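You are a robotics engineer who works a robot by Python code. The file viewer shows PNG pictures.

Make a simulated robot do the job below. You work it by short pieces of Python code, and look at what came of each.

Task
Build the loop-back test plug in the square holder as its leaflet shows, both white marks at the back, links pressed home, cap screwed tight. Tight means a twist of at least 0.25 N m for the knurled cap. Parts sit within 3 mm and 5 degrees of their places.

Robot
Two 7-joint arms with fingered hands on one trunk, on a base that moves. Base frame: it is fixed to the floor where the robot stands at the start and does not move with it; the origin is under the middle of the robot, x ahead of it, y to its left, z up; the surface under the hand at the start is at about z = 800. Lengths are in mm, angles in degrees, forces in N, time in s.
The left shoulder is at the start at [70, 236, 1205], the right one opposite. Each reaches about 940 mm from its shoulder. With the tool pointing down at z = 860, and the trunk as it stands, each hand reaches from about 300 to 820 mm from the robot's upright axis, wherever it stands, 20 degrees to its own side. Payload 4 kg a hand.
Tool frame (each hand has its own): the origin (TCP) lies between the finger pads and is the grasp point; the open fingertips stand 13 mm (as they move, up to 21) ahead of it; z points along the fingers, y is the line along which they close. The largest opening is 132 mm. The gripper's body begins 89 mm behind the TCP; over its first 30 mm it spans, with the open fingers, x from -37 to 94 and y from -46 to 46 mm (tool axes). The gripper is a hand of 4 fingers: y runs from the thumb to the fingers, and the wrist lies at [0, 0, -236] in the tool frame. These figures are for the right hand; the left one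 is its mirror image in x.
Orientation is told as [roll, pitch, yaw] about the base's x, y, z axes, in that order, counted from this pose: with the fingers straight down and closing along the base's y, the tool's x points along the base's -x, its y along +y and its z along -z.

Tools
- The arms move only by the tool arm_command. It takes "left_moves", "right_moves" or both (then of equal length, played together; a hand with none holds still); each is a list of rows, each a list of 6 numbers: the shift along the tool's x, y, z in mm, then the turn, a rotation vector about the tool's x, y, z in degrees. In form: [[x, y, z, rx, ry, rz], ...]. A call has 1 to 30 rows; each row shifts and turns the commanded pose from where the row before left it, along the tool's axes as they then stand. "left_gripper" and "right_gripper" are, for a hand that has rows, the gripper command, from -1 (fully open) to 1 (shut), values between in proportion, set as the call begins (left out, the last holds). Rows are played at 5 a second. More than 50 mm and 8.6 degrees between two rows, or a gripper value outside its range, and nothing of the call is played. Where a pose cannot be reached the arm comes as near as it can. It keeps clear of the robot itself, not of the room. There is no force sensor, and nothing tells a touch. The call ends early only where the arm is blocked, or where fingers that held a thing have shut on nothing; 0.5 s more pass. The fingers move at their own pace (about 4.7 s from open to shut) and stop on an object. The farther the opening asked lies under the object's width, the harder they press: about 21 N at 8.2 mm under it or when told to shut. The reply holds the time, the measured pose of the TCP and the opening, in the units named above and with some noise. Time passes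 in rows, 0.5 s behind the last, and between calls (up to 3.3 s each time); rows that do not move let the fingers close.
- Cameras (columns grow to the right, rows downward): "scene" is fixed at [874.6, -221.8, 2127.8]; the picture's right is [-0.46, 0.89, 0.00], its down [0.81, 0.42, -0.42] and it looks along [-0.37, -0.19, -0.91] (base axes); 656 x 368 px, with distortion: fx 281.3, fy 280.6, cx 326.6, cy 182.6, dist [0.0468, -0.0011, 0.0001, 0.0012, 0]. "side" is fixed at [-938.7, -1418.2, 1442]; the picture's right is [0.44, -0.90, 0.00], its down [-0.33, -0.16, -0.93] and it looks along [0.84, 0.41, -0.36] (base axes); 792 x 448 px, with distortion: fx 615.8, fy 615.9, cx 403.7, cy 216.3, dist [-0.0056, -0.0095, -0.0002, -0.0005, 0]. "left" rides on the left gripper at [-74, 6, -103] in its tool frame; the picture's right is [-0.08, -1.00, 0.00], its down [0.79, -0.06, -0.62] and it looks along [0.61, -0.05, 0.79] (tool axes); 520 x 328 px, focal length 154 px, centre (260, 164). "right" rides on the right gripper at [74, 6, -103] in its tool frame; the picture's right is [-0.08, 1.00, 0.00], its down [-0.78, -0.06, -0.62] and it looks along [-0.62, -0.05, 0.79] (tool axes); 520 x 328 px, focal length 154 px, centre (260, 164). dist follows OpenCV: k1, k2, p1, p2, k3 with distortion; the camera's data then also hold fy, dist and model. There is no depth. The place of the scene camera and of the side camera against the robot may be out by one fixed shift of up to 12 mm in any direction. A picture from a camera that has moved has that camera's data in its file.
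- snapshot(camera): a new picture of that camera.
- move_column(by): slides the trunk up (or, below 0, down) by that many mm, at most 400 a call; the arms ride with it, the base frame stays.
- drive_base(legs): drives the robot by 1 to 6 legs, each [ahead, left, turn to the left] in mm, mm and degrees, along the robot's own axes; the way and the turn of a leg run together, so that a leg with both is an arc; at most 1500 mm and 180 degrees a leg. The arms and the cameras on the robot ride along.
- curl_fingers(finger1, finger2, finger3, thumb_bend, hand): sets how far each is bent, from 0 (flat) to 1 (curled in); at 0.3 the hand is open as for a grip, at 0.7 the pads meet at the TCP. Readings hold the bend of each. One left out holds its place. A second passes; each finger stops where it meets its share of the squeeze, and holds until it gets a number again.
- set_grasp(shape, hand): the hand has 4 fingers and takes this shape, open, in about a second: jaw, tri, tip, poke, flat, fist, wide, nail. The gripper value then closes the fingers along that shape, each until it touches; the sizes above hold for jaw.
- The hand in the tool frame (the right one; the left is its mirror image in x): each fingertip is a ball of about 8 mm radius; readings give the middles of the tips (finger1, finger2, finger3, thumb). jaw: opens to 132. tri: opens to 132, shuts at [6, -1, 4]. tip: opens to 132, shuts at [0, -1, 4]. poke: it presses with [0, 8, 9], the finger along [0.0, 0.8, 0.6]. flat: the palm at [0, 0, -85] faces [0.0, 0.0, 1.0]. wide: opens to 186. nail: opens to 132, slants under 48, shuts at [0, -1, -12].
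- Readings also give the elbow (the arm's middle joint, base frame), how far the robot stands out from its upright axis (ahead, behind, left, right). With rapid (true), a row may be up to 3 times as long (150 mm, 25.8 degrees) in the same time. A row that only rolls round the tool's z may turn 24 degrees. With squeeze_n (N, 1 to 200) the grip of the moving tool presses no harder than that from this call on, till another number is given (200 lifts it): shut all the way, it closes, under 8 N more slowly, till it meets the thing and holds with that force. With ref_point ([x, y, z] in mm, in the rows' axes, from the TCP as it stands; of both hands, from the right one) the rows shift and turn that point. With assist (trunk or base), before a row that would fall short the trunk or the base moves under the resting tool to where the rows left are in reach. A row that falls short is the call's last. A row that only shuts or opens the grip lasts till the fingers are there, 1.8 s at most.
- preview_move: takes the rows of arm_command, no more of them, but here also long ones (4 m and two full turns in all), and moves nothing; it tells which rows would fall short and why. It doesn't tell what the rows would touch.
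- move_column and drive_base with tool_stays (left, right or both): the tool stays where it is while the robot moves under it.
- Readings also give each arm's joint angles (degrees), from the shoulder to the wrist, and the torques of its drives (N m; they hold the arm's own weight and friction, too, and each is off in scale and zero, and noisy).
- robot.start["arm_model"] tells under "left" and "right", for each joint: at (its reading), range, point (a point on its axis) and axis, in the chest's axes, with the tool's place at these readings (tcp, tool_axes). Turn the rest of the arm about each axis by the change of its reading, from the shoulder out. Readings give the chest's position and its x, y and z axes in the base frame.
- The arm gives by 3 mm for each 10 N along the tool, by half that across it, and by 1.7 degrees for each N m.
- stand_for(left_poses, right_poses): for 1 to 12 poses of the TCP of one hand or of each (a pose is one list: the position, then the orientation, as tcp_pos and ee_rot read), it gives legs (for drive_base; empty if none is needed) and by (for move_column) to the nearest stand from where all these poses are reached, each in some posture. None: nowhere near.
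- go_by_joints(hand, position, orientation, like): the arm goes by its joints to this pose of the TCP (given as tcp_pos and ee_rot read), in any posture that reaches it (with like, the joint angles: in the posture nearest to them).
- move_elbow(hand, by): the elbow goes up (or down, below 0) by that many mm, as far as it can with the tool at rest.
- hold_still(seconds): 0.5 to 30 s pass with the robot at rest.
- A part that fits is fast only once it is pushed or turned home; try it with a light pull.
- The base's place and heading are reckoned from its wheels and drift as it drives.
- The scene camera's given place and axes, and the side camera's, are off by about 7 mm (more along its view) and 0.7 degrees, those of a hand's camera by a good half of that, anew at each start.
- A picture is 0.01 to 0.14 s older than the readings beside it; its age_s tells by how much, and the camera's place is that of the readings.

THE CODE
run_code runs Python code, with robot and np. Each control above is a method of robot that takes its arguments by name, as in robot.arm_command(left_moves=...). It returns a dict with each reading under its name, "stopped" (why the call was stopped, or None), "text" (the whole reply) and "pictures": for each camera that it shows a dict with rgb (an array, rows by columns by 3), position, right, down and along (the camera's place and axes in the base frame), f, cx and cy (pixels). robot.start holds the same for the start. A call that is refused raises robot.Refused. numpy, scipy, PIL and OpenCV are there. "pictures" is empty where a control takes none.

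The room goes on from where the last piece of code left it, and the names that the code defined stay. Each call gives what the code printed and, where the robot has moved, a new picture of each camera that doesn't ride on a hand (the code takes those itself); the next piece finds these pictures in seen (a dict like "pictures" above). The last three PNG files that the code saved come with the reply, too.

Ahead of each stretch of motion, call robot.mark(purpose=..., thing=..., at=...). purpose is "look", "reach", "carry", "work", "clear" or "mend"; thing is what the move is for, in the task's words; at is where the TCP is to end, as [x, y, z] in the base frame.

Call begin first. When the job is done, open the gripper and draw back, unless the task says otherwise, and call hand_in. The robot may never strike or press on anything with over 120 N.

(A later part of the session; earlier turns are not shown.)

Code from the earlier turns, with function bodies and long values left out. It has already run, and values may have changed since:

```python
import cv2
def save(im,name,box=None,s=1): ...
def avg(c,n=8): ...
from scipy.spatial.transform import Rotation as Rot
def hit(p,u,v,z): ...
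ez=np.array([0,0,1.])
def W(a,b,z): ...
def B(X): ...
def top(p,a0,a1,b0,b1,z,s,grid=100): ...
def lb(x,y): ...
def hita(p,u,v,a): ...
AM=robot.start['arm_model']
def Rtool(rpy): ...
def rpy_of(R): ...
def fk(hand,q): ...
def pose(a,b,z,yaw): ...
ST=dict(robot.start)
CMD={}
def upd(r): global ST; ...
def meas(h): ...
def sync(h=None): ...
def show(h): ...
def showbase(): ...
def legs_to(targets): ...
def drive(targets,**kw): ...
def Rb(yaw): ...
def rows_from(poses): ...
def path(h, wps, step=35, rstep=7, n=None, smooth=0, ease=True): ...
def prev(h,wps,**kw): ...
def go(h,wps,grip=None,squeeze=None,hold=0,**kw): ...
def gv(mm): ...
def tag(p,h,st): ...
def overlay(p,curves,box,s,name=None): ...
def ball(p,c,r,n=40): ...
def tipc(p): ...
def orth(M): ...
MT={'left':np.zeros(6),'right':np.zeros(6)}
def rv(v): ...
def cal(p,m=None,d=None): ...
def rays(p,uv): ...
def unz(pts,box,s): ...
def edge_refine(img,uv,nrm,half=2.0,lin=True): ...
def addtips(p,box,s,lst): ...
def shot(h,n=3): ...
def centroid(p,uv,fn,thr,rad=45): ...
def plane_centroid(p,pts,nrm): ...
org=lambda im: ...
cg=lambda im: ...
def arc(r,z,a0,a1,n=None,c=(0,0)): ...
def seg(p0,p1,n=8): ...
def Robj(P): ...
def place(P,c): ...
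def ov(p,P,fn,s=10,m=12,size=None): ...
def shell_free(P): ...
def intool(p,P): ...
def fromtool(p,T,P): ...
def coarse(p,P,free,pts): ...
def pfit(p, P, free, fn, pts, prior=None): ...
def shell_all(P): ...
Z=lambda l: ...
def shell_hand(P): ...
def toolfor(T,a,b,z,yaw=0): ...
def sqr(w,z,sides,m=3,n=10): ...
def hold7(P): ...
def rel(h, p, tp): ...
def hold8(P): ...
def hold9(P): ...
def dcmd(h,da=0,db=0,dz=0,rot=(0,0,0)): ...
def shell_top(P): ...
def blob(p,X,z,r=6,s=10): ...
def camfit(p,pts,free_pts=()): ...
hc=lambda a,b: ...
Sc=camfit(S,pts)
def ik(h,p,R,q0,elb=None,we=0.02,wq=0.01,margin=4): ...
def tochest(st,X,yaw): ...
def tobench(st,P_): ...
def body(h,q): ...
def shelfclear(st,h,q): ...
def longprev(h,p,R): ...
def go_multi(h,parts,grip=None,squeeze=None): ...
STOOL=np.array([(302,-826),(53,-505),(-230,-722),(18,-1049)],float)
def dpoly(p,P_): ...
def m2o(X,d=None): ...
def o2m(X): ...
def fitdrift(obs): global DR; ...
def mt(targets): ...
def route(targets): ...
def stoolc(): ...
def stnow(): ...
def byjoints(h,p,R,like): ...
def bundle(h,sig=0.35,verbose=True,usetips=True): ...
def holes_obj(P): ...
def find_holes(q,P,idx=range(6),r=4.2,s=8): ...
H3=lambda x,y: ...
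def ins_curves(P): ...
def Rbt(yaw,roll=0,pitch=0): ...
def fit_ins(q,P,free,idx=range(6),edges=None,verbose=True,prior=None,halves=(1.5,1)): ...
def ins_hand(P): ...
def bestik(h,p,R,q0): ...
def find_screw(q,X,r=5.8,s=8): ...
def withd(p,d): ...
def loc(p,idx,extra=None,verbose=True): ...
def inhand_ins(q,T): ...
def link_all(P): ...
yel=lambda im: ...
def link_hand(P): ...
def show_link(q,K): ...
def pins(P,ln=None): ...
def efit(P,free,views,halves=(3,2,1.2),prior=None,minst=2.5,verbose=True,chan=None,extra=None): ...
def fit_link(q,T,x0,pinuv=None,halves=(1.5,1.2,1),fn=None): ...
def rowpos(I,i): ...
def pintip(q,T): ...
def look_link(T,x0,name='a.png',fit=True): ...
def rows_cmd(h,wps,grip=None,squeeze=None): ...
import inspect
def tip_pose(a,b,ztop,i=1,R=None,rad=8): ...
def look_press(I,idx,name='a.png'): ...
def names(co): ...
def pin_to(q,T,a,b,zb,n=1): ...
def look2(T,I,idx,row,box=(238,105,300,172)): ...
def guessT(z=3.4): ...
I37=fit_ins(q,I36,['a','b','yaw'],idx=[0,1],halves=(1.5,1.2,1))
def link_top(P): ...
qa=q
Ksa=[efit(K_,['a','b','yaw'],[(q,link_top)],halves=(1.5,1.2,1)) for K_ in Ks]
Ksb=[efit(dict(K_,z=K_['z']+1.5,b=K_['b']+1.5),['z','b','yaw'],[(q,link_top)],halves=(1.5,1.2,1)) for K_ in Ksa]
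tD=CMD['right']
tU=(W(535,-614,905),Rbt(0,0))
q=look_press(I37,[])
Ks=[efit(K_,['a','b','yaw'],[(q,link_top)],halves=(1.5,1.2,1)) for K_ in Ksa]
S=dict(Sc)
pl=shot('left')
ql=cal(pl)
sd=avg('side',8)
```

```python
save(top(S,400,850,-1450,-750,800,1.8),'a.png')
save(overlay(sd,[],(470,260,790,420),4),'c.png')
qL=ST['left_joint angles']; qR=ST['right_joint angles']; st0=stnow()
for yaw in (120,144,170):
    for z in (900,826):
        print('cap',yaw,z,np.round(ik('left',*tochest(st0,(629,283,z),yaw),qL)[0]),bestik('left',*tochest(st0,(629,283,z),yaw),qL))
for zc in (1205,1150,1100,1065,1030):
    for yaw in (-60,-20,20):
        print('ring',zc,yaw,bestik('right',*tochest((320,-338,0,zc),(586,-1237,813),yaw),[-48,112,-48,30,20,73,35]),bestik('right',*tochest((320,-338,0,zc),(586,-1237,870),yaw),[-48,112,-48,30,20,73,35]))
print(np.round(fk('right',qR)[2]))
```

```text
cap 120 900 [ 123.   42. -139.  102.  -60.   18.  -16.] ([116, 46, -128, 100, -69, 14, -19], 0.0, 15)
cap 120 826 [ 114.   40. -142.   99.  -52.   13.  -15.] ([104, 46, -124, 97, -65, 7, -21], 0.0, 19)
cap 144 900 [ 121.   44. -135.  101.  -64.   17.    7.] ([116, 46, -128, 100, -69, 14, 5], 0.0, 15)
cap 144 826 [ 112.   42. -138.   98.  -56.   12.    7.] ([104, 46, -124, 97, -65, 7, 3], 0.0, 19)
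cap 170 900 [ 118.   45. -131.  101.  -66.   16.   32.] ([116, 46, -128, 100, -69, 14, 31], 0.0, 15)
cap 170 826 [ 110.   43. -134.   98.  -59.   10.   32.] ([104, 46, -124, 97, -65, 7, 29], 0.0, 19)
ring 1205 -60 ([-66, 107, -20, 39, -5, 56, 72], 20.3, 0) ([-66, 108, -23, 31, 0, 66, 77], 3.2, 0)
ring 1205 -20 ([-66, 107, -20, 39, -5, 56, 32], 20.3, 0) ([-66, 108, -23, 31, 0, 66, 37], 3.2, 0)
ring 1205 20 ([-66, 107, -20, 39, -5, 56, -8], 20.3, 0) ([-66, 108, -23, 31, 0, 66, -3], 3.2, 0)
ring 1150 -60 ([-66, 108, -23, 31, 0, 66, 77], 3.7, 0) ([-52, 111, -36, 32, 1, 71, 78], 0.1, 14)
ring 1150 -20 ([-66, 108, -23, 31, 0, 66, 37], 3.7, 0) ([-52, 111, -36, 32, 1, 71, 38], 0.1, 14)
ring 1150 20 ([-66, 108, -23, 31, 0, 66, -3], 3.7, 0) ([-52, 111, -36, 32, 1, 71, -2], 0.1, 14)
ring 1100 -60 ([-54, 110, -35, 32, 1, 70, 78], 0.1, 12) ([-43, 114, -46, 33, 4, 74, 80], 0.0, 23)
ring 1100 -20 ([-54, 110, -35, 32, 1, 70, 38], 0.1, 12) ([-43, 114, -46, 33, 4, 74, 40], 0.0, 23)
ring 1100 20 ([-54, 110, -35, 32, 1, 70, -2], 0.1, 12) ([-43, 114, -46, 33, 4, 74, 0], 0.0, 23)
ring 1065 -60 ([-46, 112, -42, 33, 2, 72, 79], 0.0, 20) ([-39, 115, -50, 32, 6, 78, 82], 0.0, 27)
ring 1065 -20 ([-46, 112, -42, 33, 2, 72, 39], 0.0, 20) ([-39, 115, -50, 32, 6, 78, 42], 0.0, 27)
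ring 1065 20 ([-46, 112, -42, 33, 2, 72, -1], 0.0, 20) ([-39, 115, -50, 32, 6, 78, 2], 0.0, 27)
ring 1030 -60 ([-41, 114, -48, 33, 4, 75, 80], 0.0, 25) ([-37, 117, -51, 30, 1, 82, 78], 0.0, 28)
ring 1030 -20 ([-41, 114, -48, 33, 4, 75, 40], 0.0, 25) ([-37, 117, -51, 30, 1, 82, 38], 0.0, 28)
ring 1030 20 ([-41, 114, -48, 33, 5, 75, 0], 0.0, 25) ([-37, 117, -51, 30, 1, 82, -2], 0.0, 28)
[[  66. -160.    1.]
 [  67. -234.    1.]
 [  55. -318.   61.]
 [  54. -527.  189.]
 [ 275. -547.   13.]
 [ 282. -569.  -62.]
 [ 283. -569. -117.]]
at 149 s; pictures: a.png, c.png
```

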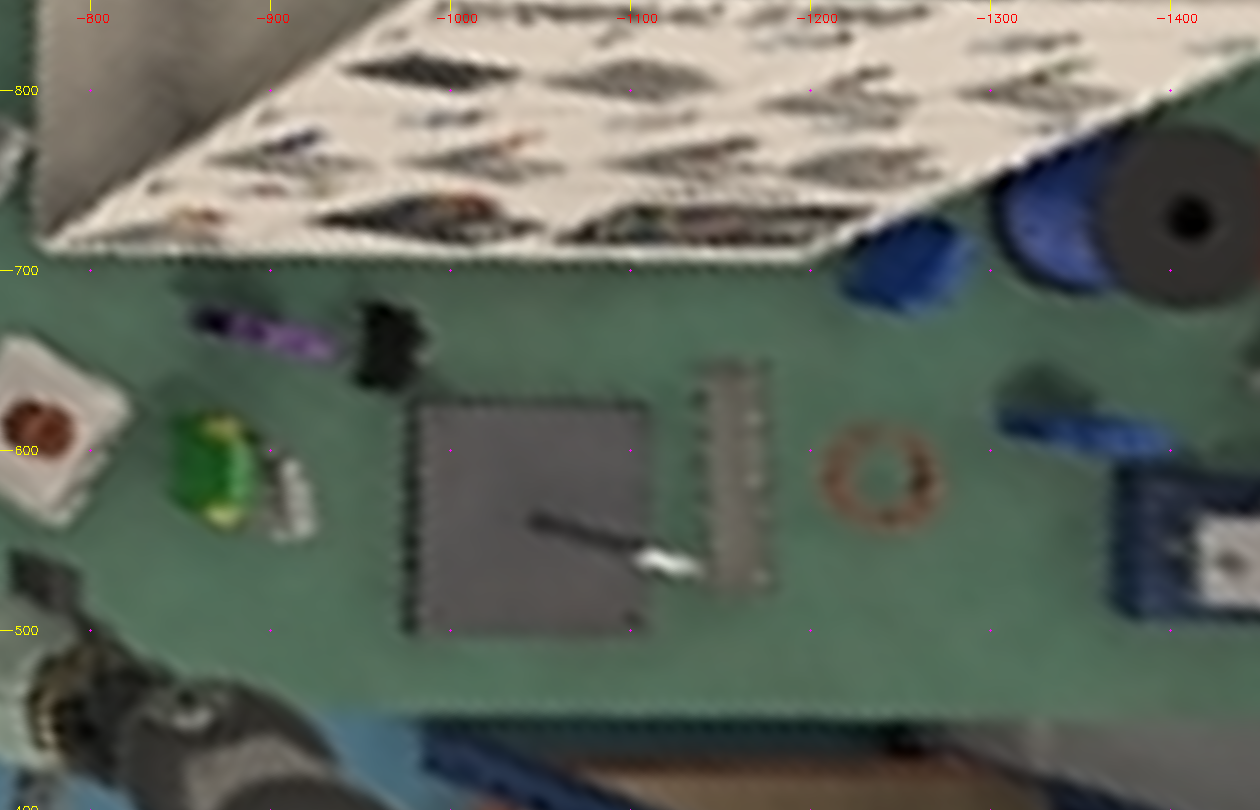

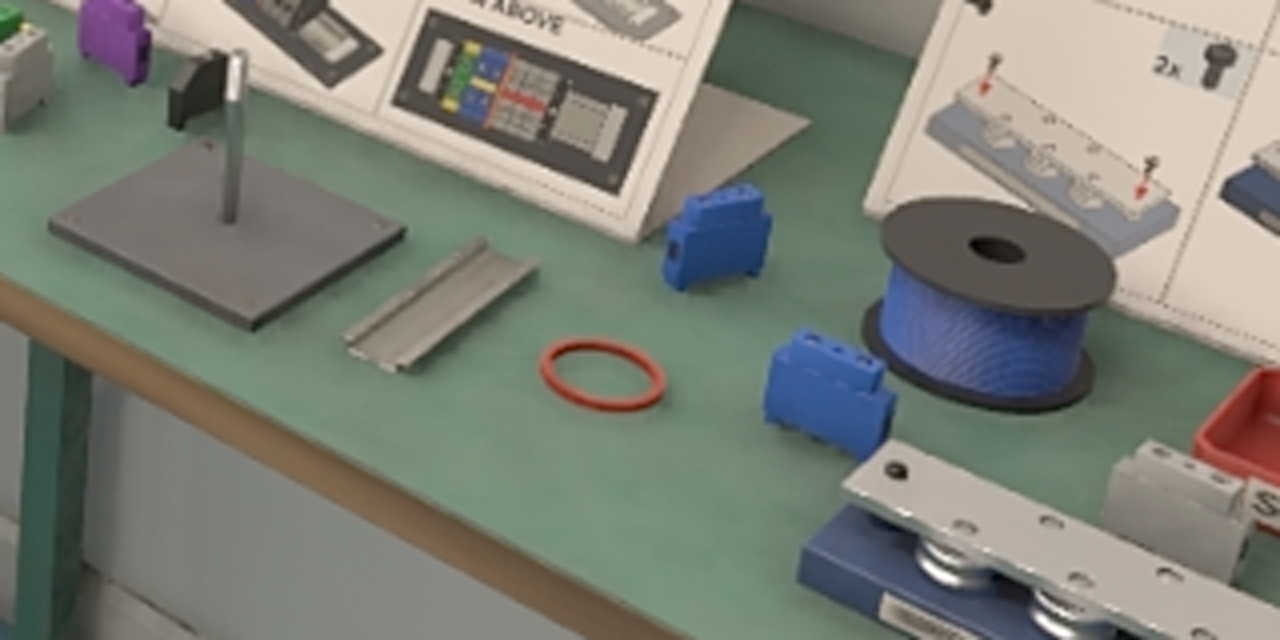

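```python
x_,y_,hd_=ST['robot x, y, heading']; cb=B(np.array([x_,y_,0]))
ims=[]
for z in (0,120,200):
    im=top(ql,-50,650,-950,300,z,0.9)
    cv2.circle(im,(int((300-cb[1])*0.9),int((650-cb[0])*0.9)),int(288*0.9),(0,255,255),1)
    for P_ in list(STOOL)+[(520,-574)]:
        o=m2o((*P_,0)); cv2.circle(im,(int((300-o[1])*0.9),int((650-o[0])*0.9)),3,(255,0,0),-1)
    ims.append(im)
save(np.vstack(ims[:2]),'a.png')
save(overlay(ql,stoolc(),(0,0,300,200),4),'b.png')
for P_ in [(280,230,1100),(260,300,1080),(300,200,1120),(330,100,1150)]:
    print(P_,np.round(ik('left',*tochest((0,0,0,1205),P_,134),qL)[0]),bestik('left',*tochest((0,0,0,1205),P_,134),qL))
for st in [(250,-230,-42),(230,-220,-45),(270,-260,-50),(250,-230,-30),(280,-250,-45)]:
  for zc in (1205,1085):
    s4=(*st,zc)
    print(s4,'L',bestik('left',*tochest(s4,(547.4,-630,850),130),qL),'R',bestik('right',*tochest(s4,(547.4,-630,830),-40),[40,110,-80,120,-50,10,30]))
```

```text
(280, 230, 1100) [ 155.   51. -114.  140.  -80.   51.   38.] ([149, 55, -104, 144, -84, 50, 42], 18.7, 0)
(260, 300, 1080) [ 166.   56. -136.  140.  -80.   46.   24.] ([170, 61, -134, 144, -84, 47, 24], 35.3, 0)
(300, 200, 1120) [ 150.   48. -104.  140.  -80.   50.   45.] ([156, 48, -111, 143, -74, 50, 48], 0.0, 1)
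(330, 100, 1150) [144.  31. -96. 129. -77.  49.  55.] ([153, 30, -107, 129, -65, 52, 57], 0.0, 15)
(250, -230, -42, 1205) L ([105, -10, -119, 81, -60, 20, 84], 0.0, 13) R ([105, 20, -123, 104, -60, 8, 80], 0.0, 24)
(250, -230, -42, 1085) L ([122, -9, -119, 85, -58, 35, 88], 0.0, 14) R ([123, 21, -124, 109, -60, 23, 83], 0.0, 23)
(230, -220, -45, 1205) L ([105, -6, -120, 80, -61, 20, 83], 0.0, 17) R ([104, 14, -123, 96, -60, 11, 76], 0.0, 24)
(230, -220, -45, 1085) L ([122, -5, -121, 85, -59, 34, 86], 0.0, 18) R ([121, 14, -124, 101, -60, 26, 79], 0.0, 23)
(270, -260, -50, 1205) L ([108, 2, -120, 98, -58, 14, 96], 0.0, 25) R ([106, 10, -122, 104, -58, 9, 82], 0.0, 25)
(270, -260, -50, 1085) L ([125, 3, -119, 102, -56, 29, 99], 0.0, 26) R ([123, 11, -121, 109, -57, 24, 86], 0.0, 26)
(250, -230, -30, 1205) L ([88, -23, -97, 57, -84, 2, 60], 1.7, 0) R ([106, 38, -124, 115, -63, 2, 84], 0.0, 21)
(250, -230, -30, 1085) L ([111, -23, -103, 64, -80, 26, 67], 0.7, 0) R ([126, 38, -126, 120, -65, 18, 87], 0.0, 19)
(280, -250, -45, 1205) L ([107, -6, -119, 91, -59, 16, 93], 0.0, 17) R ([106, 18, -123, 109, -59, 6, 83], 0.0, 24)
(280, -250, -45, 1085) L ([124, -5, -117, 95, -57, 32, 96], 0.0, 18) R ([124, 19, -122, 114, -59, 22, 87], 0.0, 25)
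at 149 s; pictures: a.png, b.png
```

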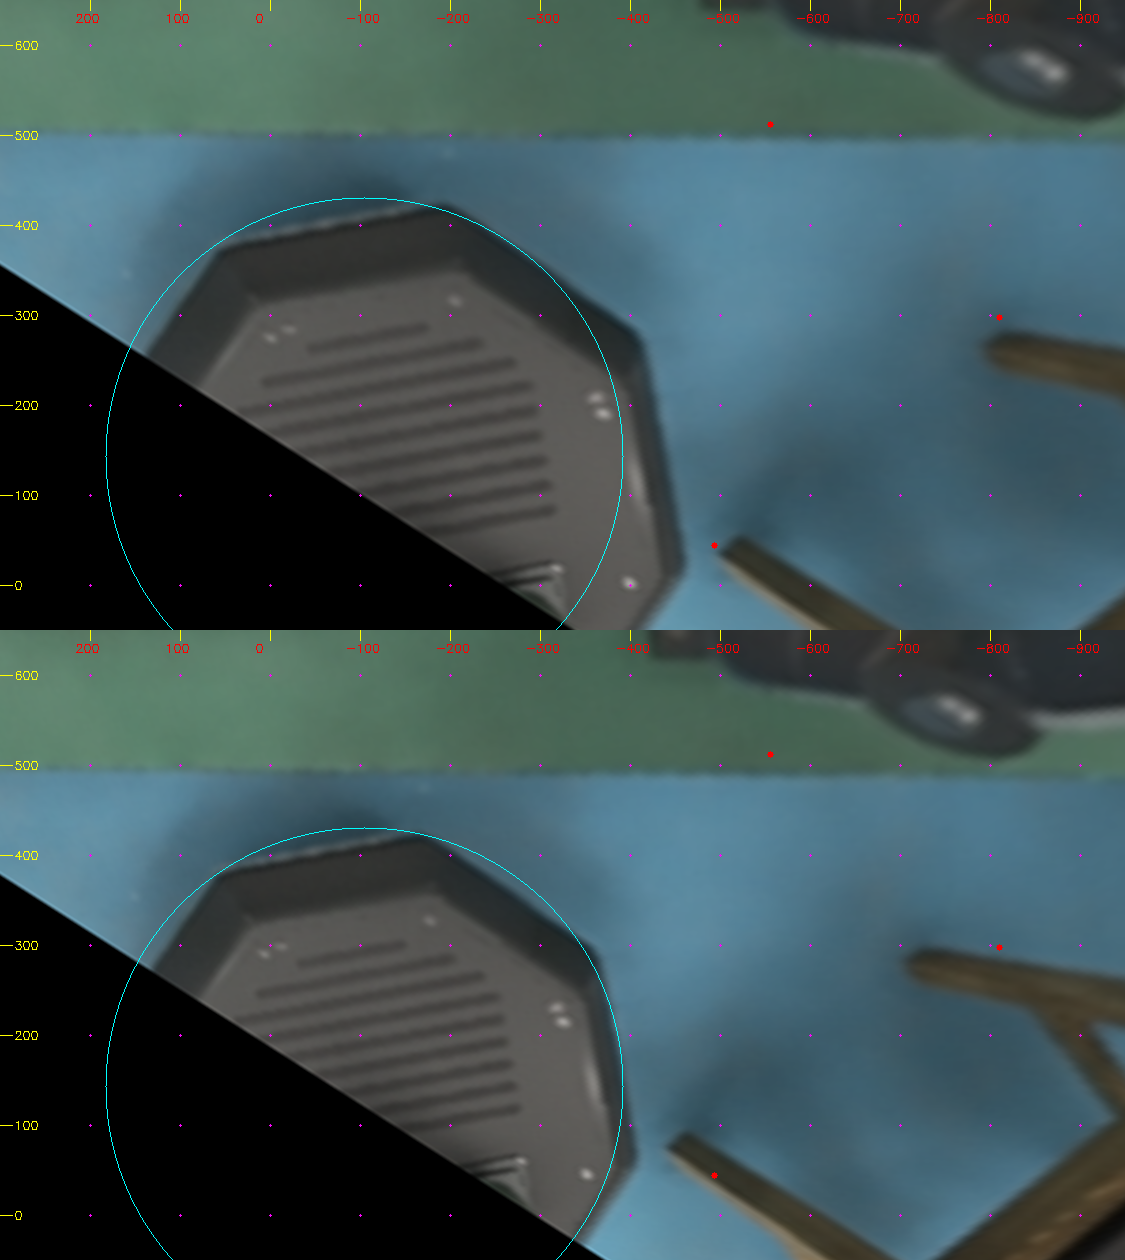

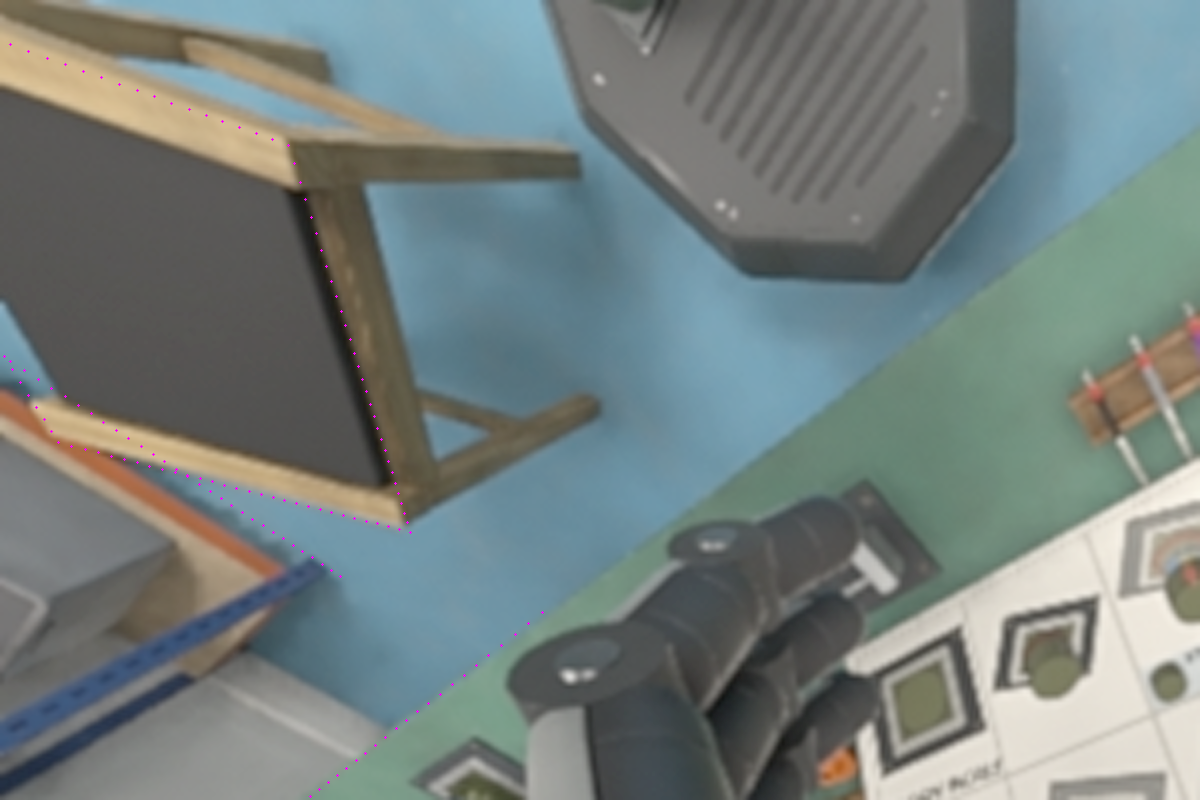

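```python
def rob(x,y,z):
    c=B(np.array(ST['chest position'])); hd=ST['robot x, y, heading'][2]+21; v=rv([0,0,hd])@np.array([x,y,0.]); return W(c[0]+v[0],c[1]+v[1],z)
def hdg(): return ST['robot x, y, heading'][2]+21
def go2(wl,wr,n,gl=None,gr=None,kwl={},kwr={},squeeze=None,dry=False):
    psl=path('left',wl,n=n,**kwl); psr=path('right',wr,n=n,**kwr); a=dict(left_moves=rows_from(psl),right_moves=rows_from(psr))
    if dry: print(robot.preview_move(**a)['text']); return
    if gl is not None: a['left_gripper']=float(gl)
    if gr is not None: a['right_gripper']=float(gr)
    if squeeze is not None: a['squeeze_n']=squeeze
    r=upd(robot.arm_command(**a)); CMD['left']=psl[-1]; CMD['right']=psr[-1]
    for h in ('left','right'): p_,R_=meas(h); print(h,'err',B(p_-CMD[h][0]),Rot.from_matrix(R_@CMD[h][1].T).as_rotvec(degrees=True))
    if r.get('stopped'): print(r['text']); sync()
    return r
capo=m2o((629,283,0)); print(capo, B(CMD['left'][0]))
wl=[(W(capo[0]-12,capo[1]-30,945),Rb(144)),(W(capo[0],capo[1],893),Rb(144))]
wr=[(rob(262,-850,1075),Rb(hdg()-60))]
go2(wl,wr,12,kwl=dict(smooth=30),dry=True)
```

```text
[608.35 302.49   0.  ] [ 496.91   22.58 1071.6 ]
every row is in reach
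left fingertips at the last pose, as now bent (base frame): [[626.0, 58.0, 888.0], [638.0, 38.0, 887.0], [651.0, 19.0, 888.0], [718.0, 90.0, 889.0]]
right fingertips at the last pose, as now bent (base frame): [[241.0, -997.0, 1070.0], [248.0, -1019.0, 1069.0], [256.0, -1040.0, 1070.0], [162.0, -1050.0, 1072.0]]
at 149 s; pictures: scene, side
```

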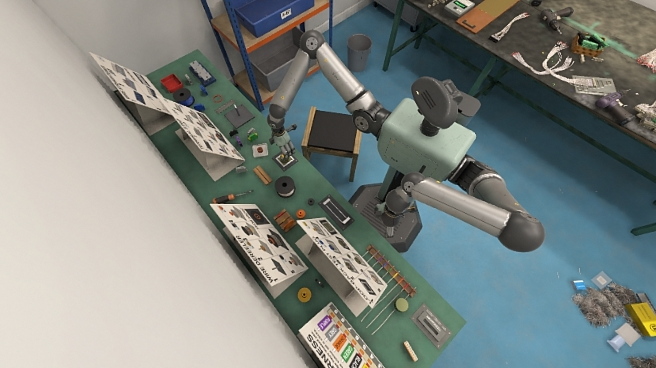

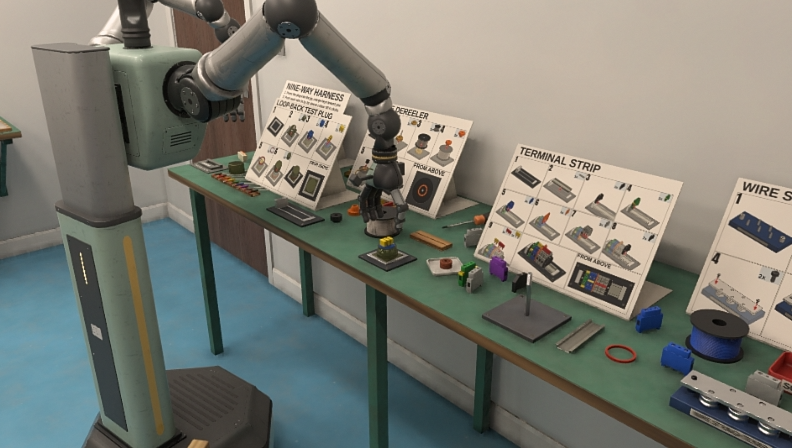

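```python
robot.mark(purpose='reach',thing='knurled cap',at=W(capo[0],capo[1],826).tolist())
r=go2(wl,wr,12,kwl=dict(smooth=30))
show('left'); show('right')
pl1=shot('left'); ql1=cal(pl1)
save(cv2.resize(pl1['rgb'],None,fx=2.5,fy=2.5,interpolation=cv2.INTER_CUBIC),'a.png')
pr1=shot('right'); qr1=cal(pr1)
save(overlay(qr1,stoolc(),(0,0,520,328),2.5),'b.png')
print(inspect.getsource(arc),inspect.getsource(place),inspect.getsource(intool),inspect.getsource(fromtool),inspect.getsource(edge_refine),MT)
```

```text
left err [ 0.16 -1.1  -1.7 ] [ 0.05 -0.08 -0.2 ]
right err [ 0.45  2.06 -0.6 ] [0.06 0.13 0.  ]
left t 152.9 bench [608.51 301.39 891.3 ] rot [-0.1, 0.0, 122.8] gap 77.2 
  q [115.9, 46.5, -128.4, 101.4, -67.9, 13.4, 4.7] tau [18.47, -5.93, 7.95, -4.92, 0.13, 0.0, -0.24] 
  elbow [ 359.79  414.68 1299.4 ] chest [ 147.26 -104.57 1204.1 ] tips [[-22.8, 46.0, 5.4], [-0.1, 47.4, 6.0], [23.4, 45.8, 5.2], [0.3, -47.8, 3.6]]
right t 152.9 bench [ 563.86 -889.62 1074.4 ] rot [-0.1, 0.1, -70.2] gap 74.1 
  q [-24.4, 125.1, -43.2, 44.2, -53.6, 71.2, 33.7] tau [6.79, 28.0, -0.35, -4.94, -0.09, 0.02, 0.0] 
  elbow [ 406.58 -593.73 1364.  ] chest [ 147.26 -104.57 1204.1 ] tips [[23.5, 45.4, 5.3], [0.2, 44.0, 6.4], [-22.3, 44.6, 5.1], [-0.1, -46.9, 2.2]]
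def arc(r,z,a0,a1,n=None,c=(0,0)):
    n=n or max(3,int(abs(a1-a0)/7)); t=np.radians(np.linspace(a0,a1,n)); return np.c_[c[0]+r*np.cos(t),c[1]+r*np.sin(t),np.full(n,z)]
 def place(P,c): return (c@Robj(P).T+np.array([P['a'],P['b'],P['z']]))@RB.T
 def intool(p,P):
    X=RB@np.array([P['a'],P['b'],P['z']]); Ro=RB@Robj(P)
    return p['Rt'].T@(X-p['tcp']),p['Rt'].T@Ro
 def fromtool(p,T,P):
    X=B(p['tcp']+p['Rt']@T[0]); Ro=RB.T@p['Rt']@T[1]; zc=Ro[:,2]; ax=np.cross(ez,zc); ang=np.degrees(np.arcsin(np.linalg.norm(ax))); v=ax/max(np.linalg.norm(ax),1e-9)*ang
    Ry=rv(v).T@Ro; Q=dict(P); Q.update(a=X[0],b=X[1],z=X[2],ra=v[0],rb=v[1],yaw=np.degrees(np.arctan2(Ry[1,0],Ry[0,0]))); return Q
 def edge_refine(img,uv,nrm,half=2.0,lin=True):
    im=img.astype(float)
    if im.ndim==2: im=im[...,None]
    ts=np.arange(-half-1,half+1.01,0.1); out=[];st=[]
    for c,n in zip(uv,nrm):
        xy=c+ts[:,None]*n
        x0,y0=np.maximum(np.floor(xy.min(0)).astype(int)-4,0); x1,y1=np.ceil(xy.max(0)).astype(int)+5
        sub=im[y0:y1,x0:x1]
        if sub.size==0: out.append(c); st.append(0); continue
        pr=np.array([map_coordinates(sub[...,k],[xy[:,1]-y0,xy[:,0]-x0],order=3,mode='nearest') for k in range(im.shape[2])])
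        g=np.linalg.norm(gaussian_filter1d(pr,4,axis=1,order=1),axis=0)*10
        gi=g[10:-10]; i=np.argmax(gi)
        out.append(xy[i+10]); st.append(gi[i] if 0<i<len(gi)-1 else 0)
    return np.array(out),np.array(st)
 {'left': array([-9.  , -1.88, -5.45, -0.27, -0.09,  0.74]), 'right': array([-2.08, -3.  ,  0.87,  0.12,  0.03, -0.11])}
at 153 s; pictures: scene, side, a.png, b.png
```

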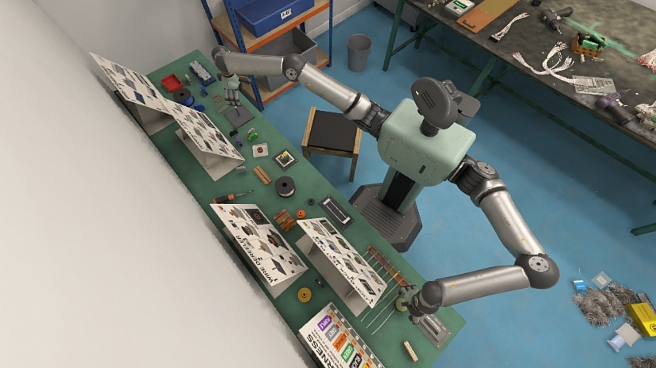

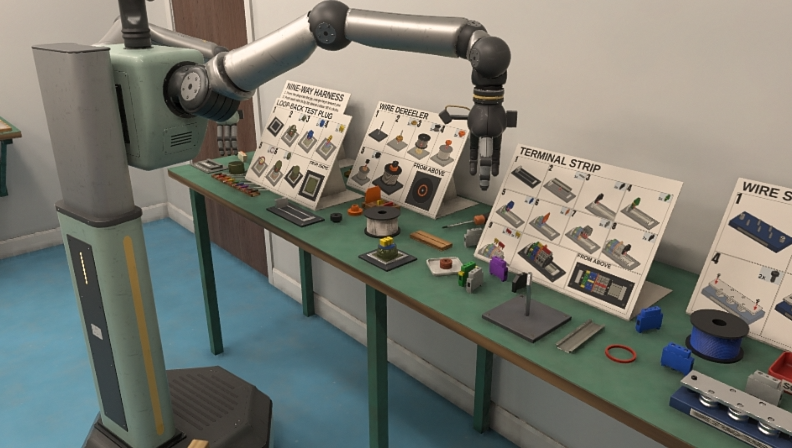

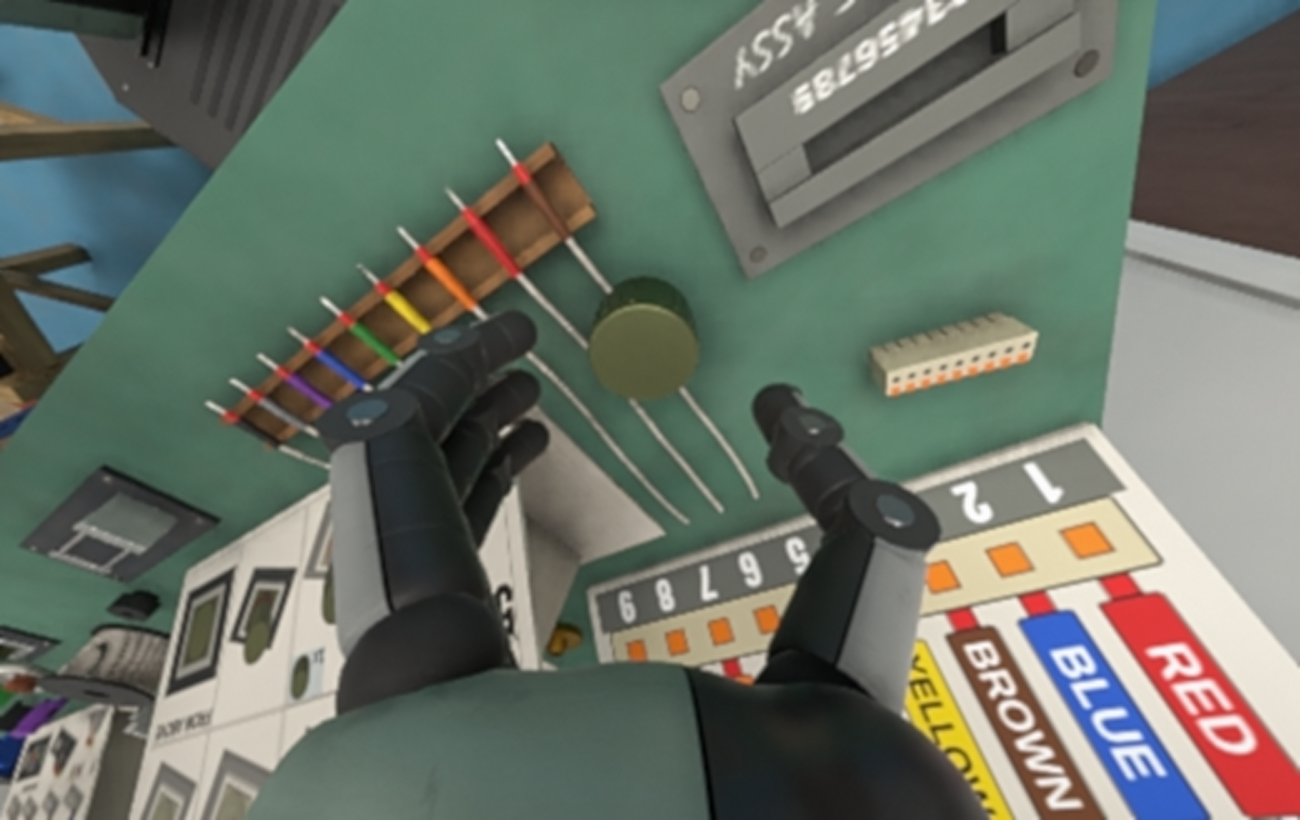

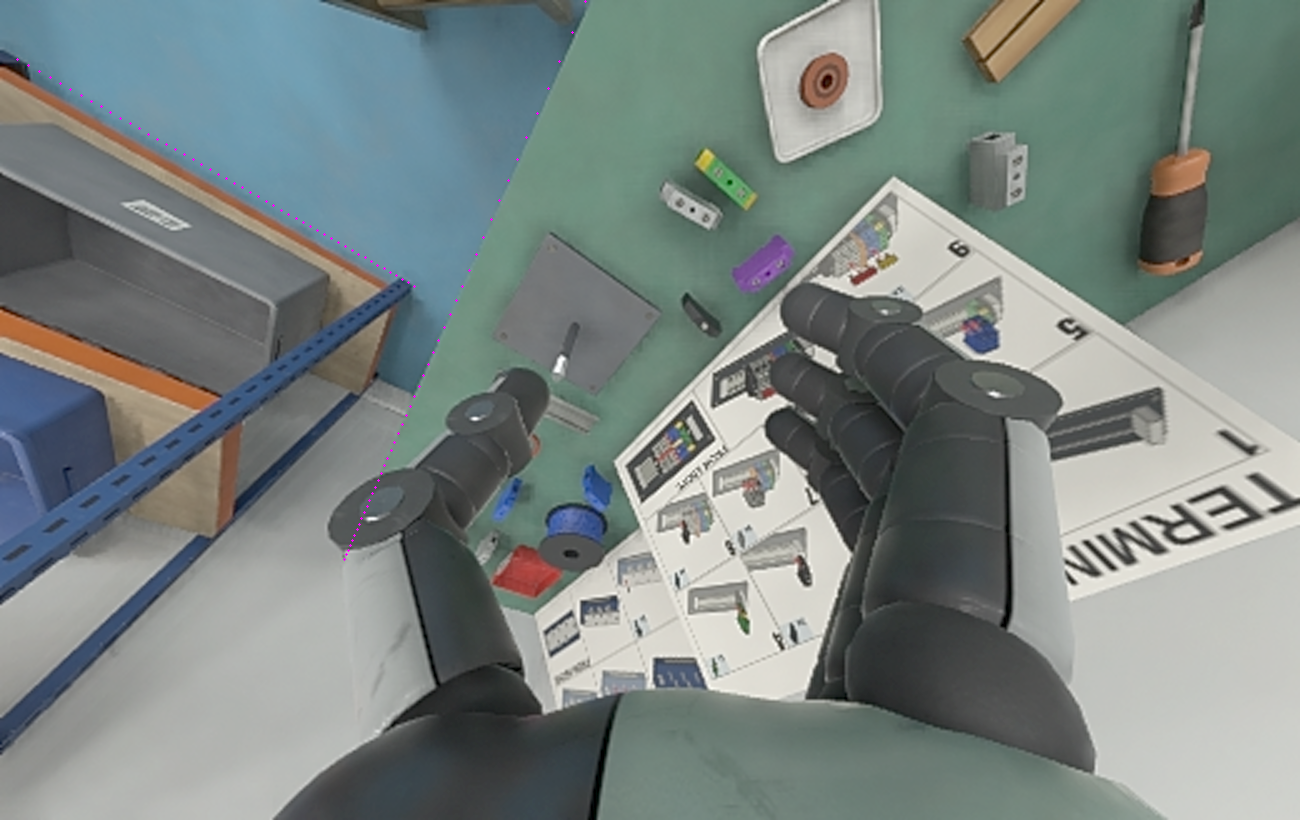

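```python
def capfn(q,top_ranges=None,bot=60,sil=True):
    def fn(P):
        v=Robj(P).T@(B(q['position'])-np.array([P['a'],P['b'],P['z']])); az=np.degrees(np.arctan2(v[1],v[0])); d=np.hypot(v[0],v[1])
        o=[arc(P['r'],P['H'],az+a0,az+a1,n=max(3,int(abs(a1-a0)/7))) for a0,a1 in (top_ranges or [(-175,175)])]
        if bot: o.append(arc(P['r'],0,az-bot,az+bot,n=int(bot/3.5)))
        if sil:
            al=np.degrees(np.arccos(P['r']/d))
            for s in (-1,1):
                t=np.radians(az+s*al); o.append(seg([P['r']*np.cos(t),P['r']*np.sin(t),3],[P['r']*np.cos(t),P['r']*np.sin(t),P['H']-3],6))
        return o
    return fn
CP=dict(a=capo[0],b=capo[1],z=800,yaw=0,ra=0,rb=0,r=26,H=36)
print(B(hit(ql1,(643/2.5,352/2.5),836)) if True else 0)
CP1=efit(CP,['a','b','r','H'],[(ql1,capfn(ql1))],halves=(4,3,2,1.5))
CP0=efit(CP1,['a','b','r','H'],[(ql,capfn(ql))],halves=(3,2,1.5))
CP2=efit(CP1,['a','b','r','H','z'],[(ql,capfn(ql)),(ql1,capfn(ql1))],halves=(2,1.5))
save(overlay(ql1,[place(CP1,c) for c in capfn(ql1)(CP1)],(222,100,292,170),15),'a.png')
save(overlay(ql,[place(CP0,c) for c in capfn(ql)(CP0)],(375,40,440,100),15),'b.png')
```

```text
Traceback (most recent call last):
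  File "code112", line 13, in <module>
    print(B(hit(ql1,(643/2.5,352/2.5),836)) if True else 0)
            ~~~^^^^^^^^^^^^^^^^^^^^^^^^^^^
TypeError: hit() missing 1 required positional argument: 'z'
at 153 s; pictures: none, as the robot has not moved
```

```python
print(B(hit(ql1,643/2.5,352/2.5,836)))
CP1=efit(CP,['a','b','r','H'],[(ql1,capfn(ql1))],halves=(4,3,2,1.5))
CP0=efit(CP1,['a','b','r','H'],[(ql,capfn(ql))],halves=(3,2,1.5))
CP2=efit(CP1,['a','b','r','H','z'],[(ql,capfn(ql)),(ql1,capfn(ql1))],halves=(2,1.5))
save(overlay(ql1,[place(CP1,c) for c in capfn(ql1)(CP1)],(222,100,292,170),15),'a.png')
save(overlay(ql,[place(CP0,c) for c in capfn(ql)(CP0)],(375,40,440,100),15),'b.png')
```

```text
[615.31 294.82 836.  ]
a=610.14(0.26) b=298.13(0.18) r=24.69(0.16) H=18.32(0.64) n 51 med px 0.26
a=612.19(0.29) b=298.15(0.39) r=24.72(0.19) H=11.40(0.61) n 47 med px 0.38
a=610.90(0.11) b=297.55(0.08) r=25.08(0.07) H=15.87(0.50) z=799.89(0.47) n 103 med px 0.39
at 153 s; pictures: a.png, b.png
```

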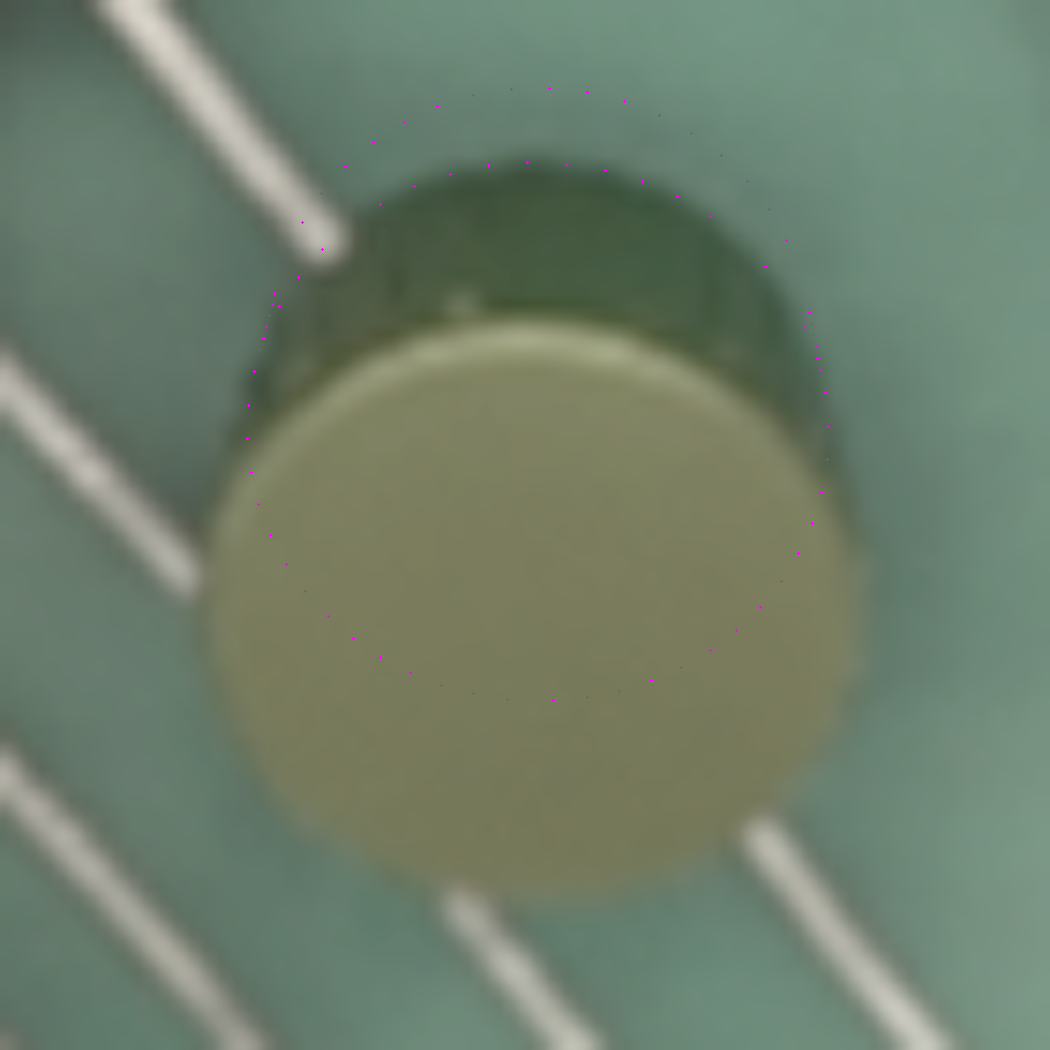

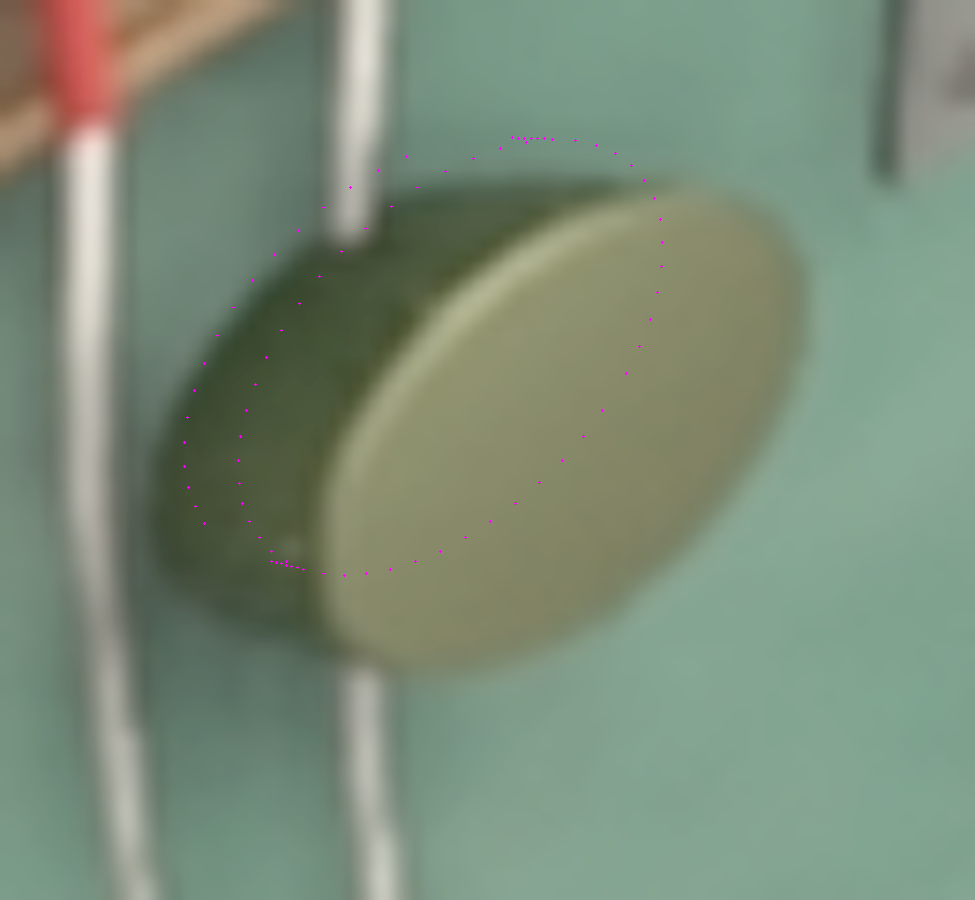

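```python
CP=dict(a=616,b=294.3,z=800,yaw=0,ra=0,rb=0,r=26,H=36)
CP1=efit(CP,['a','b','r','H'],[(ql1,capfn(ql1))],halves=(3,2,1.5))
CP0=efit(CP1,['a','b','r','H'],[(ql,capfn(ql))],halves=(3,2,1.5))
CP2=efit(CP1,['a','b','r','H','z'],[(ql,capfn(ql)),(ql1,capfn(ql1))],halves=(2,1.5))
save(overlay(ql1,[place(CP1,c) for c in capfn(ql1)(CP1)],(222,100,292,170),15),'a.png')
save(overlay(ql,[place(CP0,c) for c in capfn(ql)(CP0)],(375,40,440,100),15),'b.png')
def tipcurves(q,h,rads=(8,8,8,9.5)):
    o=[]
    for t,r_ in zip(ST[h+'_fingertips'],rads):
        c=q['tcp']+q['Rt']@np.array(t); d=c-q['position']; d/=np.linalg.norm(d); u=np.cross(d,ez); u/=np.linalg.norm(u); v=np.cross(d,u)
        o.append(np.array([c+r_*(np.cos(a)*u+np.sin(a)*v) for a in np.linspace(0,6.28,30)]))
    return o
save(overlay(ql1,tipcurves(ql1,'left'),(170,110,350,200),7),'c.png')
```

```text
a=616.65(0.18) b=293.57(0.13) r=26.52(0.10) H=36.11(0.39) n 76 med px 0.18
a=618.02(0.20) b=295.13(0.21) r=26.94(0.09) H=35.04(0.37) n 75 med px 0.16
a=616.45(0.09) b=293.83(0.06) r=26.54(0.05) H=35.43(0.31) z=801.58(0.29) n 150 med px 0.20
at 153 s; pictures: a.png, b.png, c.png
```

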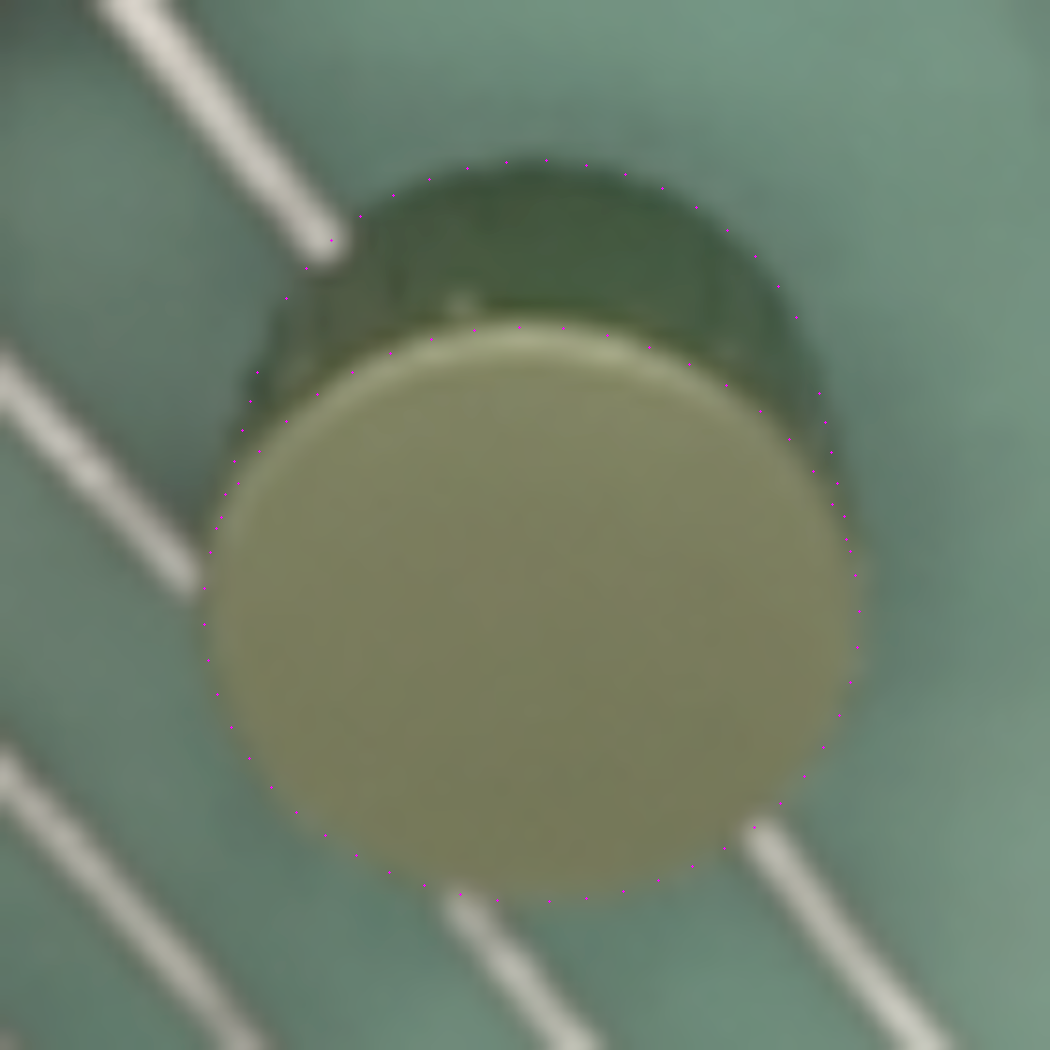

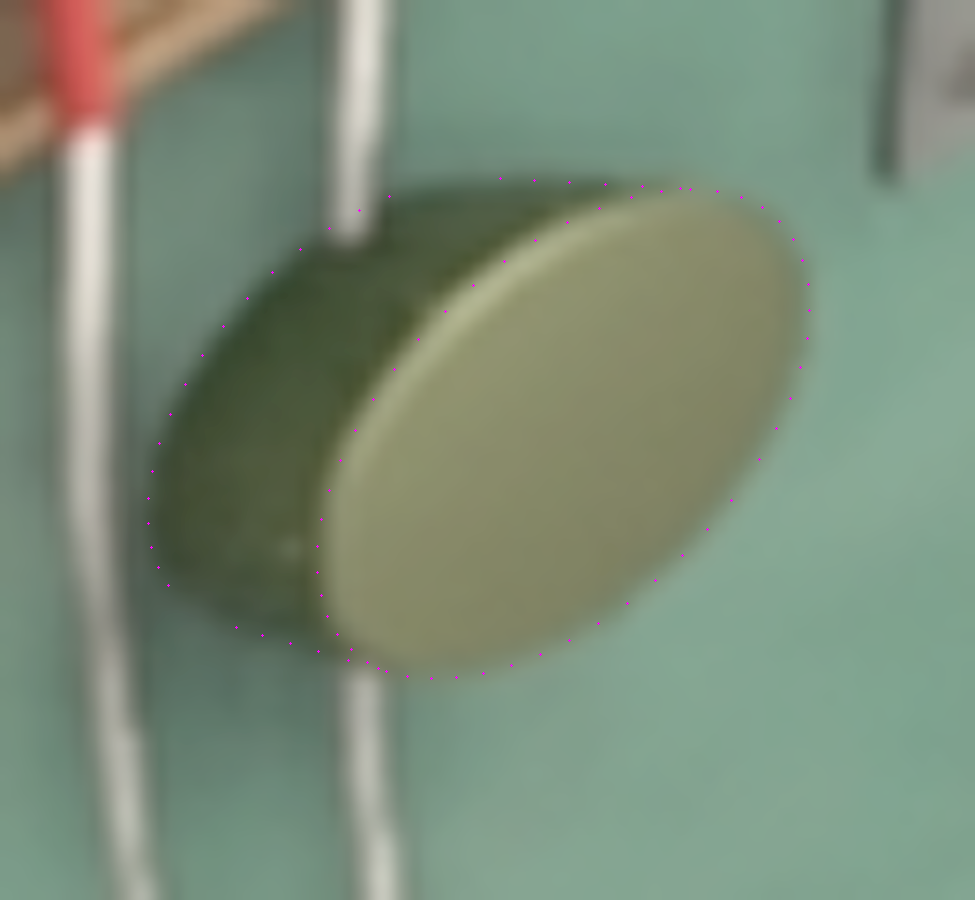

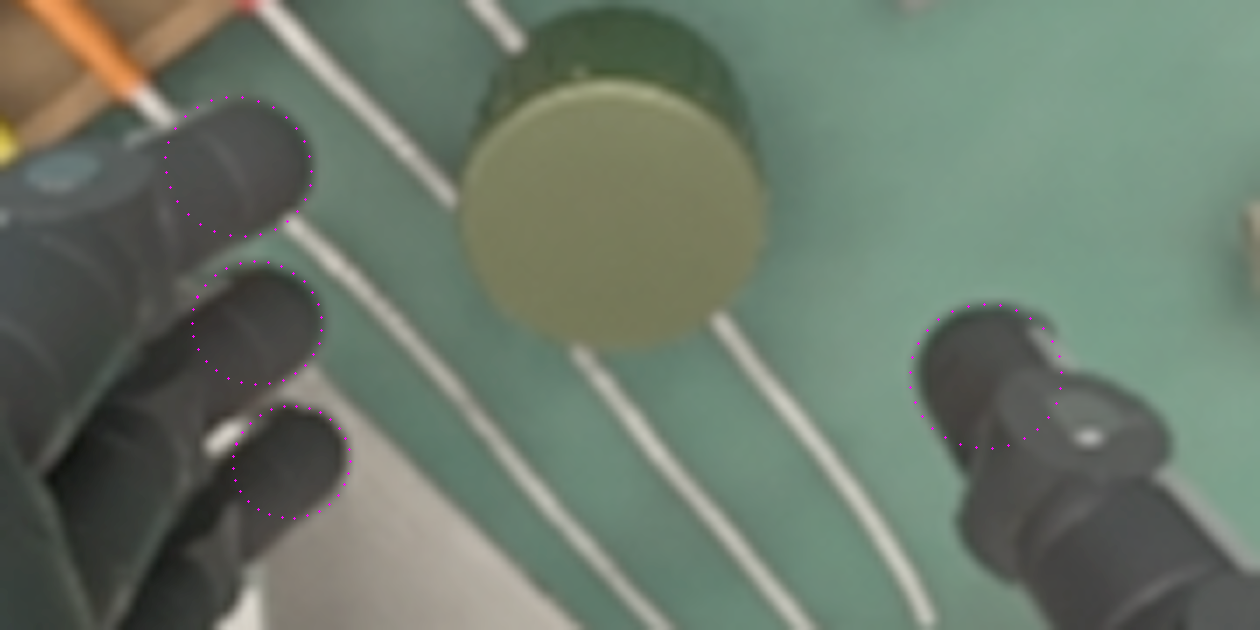

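```python
cg=(W(616.6,294.3,826),Rb(144))
robot.mark(purpose='reach',thing='knurled cap',at=cg[0].tolist())
r=go('left',[(W(616.6,294.3,858),Rb(144)),cg],n=5,grip=gv(64),smooth=6)
pl2=shot('left'); ql2=cal(pl2)
r=go('left',[cg],n=1,hold=6,grip=1,squeeze=20)
show('left'); print(ST['left_bend'])
pl3=shot('left'); ql3=cal(pl3)
save(overlay(ql2,[place(CP1,c) for c in capfn(ql2)(CP1)],(190,100,330,220),8),'a.png')
save(overlay(ql3,[place(CP1,c) for c in capfn(ql3)(CP1)],(190,100,330,220),8),'b.png')
```

```text
err [ 0.86  0.24 -0.3 ] [ 0.02 -0.22 -0.2 ]
err [-1.09  0.56  1.1 ] [ 0.05 -0.08 -0.2 ]
left t 158.5 bench [615.51 294.86 827.1 ] rot [-0.1, 0.0, 122.8] gap 42.0 
  q [105.6, 44.9, -125.8, 97.2, -64.0, 7.7, 3.8] tau [19.99, -3.99, 7.71, -3.79, 0.02, 0.12, -0.22] 
  elbow [ 379.4   412.14 1257.3 ] chest [ 147.26 -104.57 1204.1 ] tips [[-22.9, 21.2, 5.7], [-1.1, 31.0, 5.5], [23.3, 22.7, 5.0], [0.0, -33.4, 2.4]]
[0.62, 0.56, 0.61, 0.55]
at 158 s; pictures: scene, side, a.png, b.png
```

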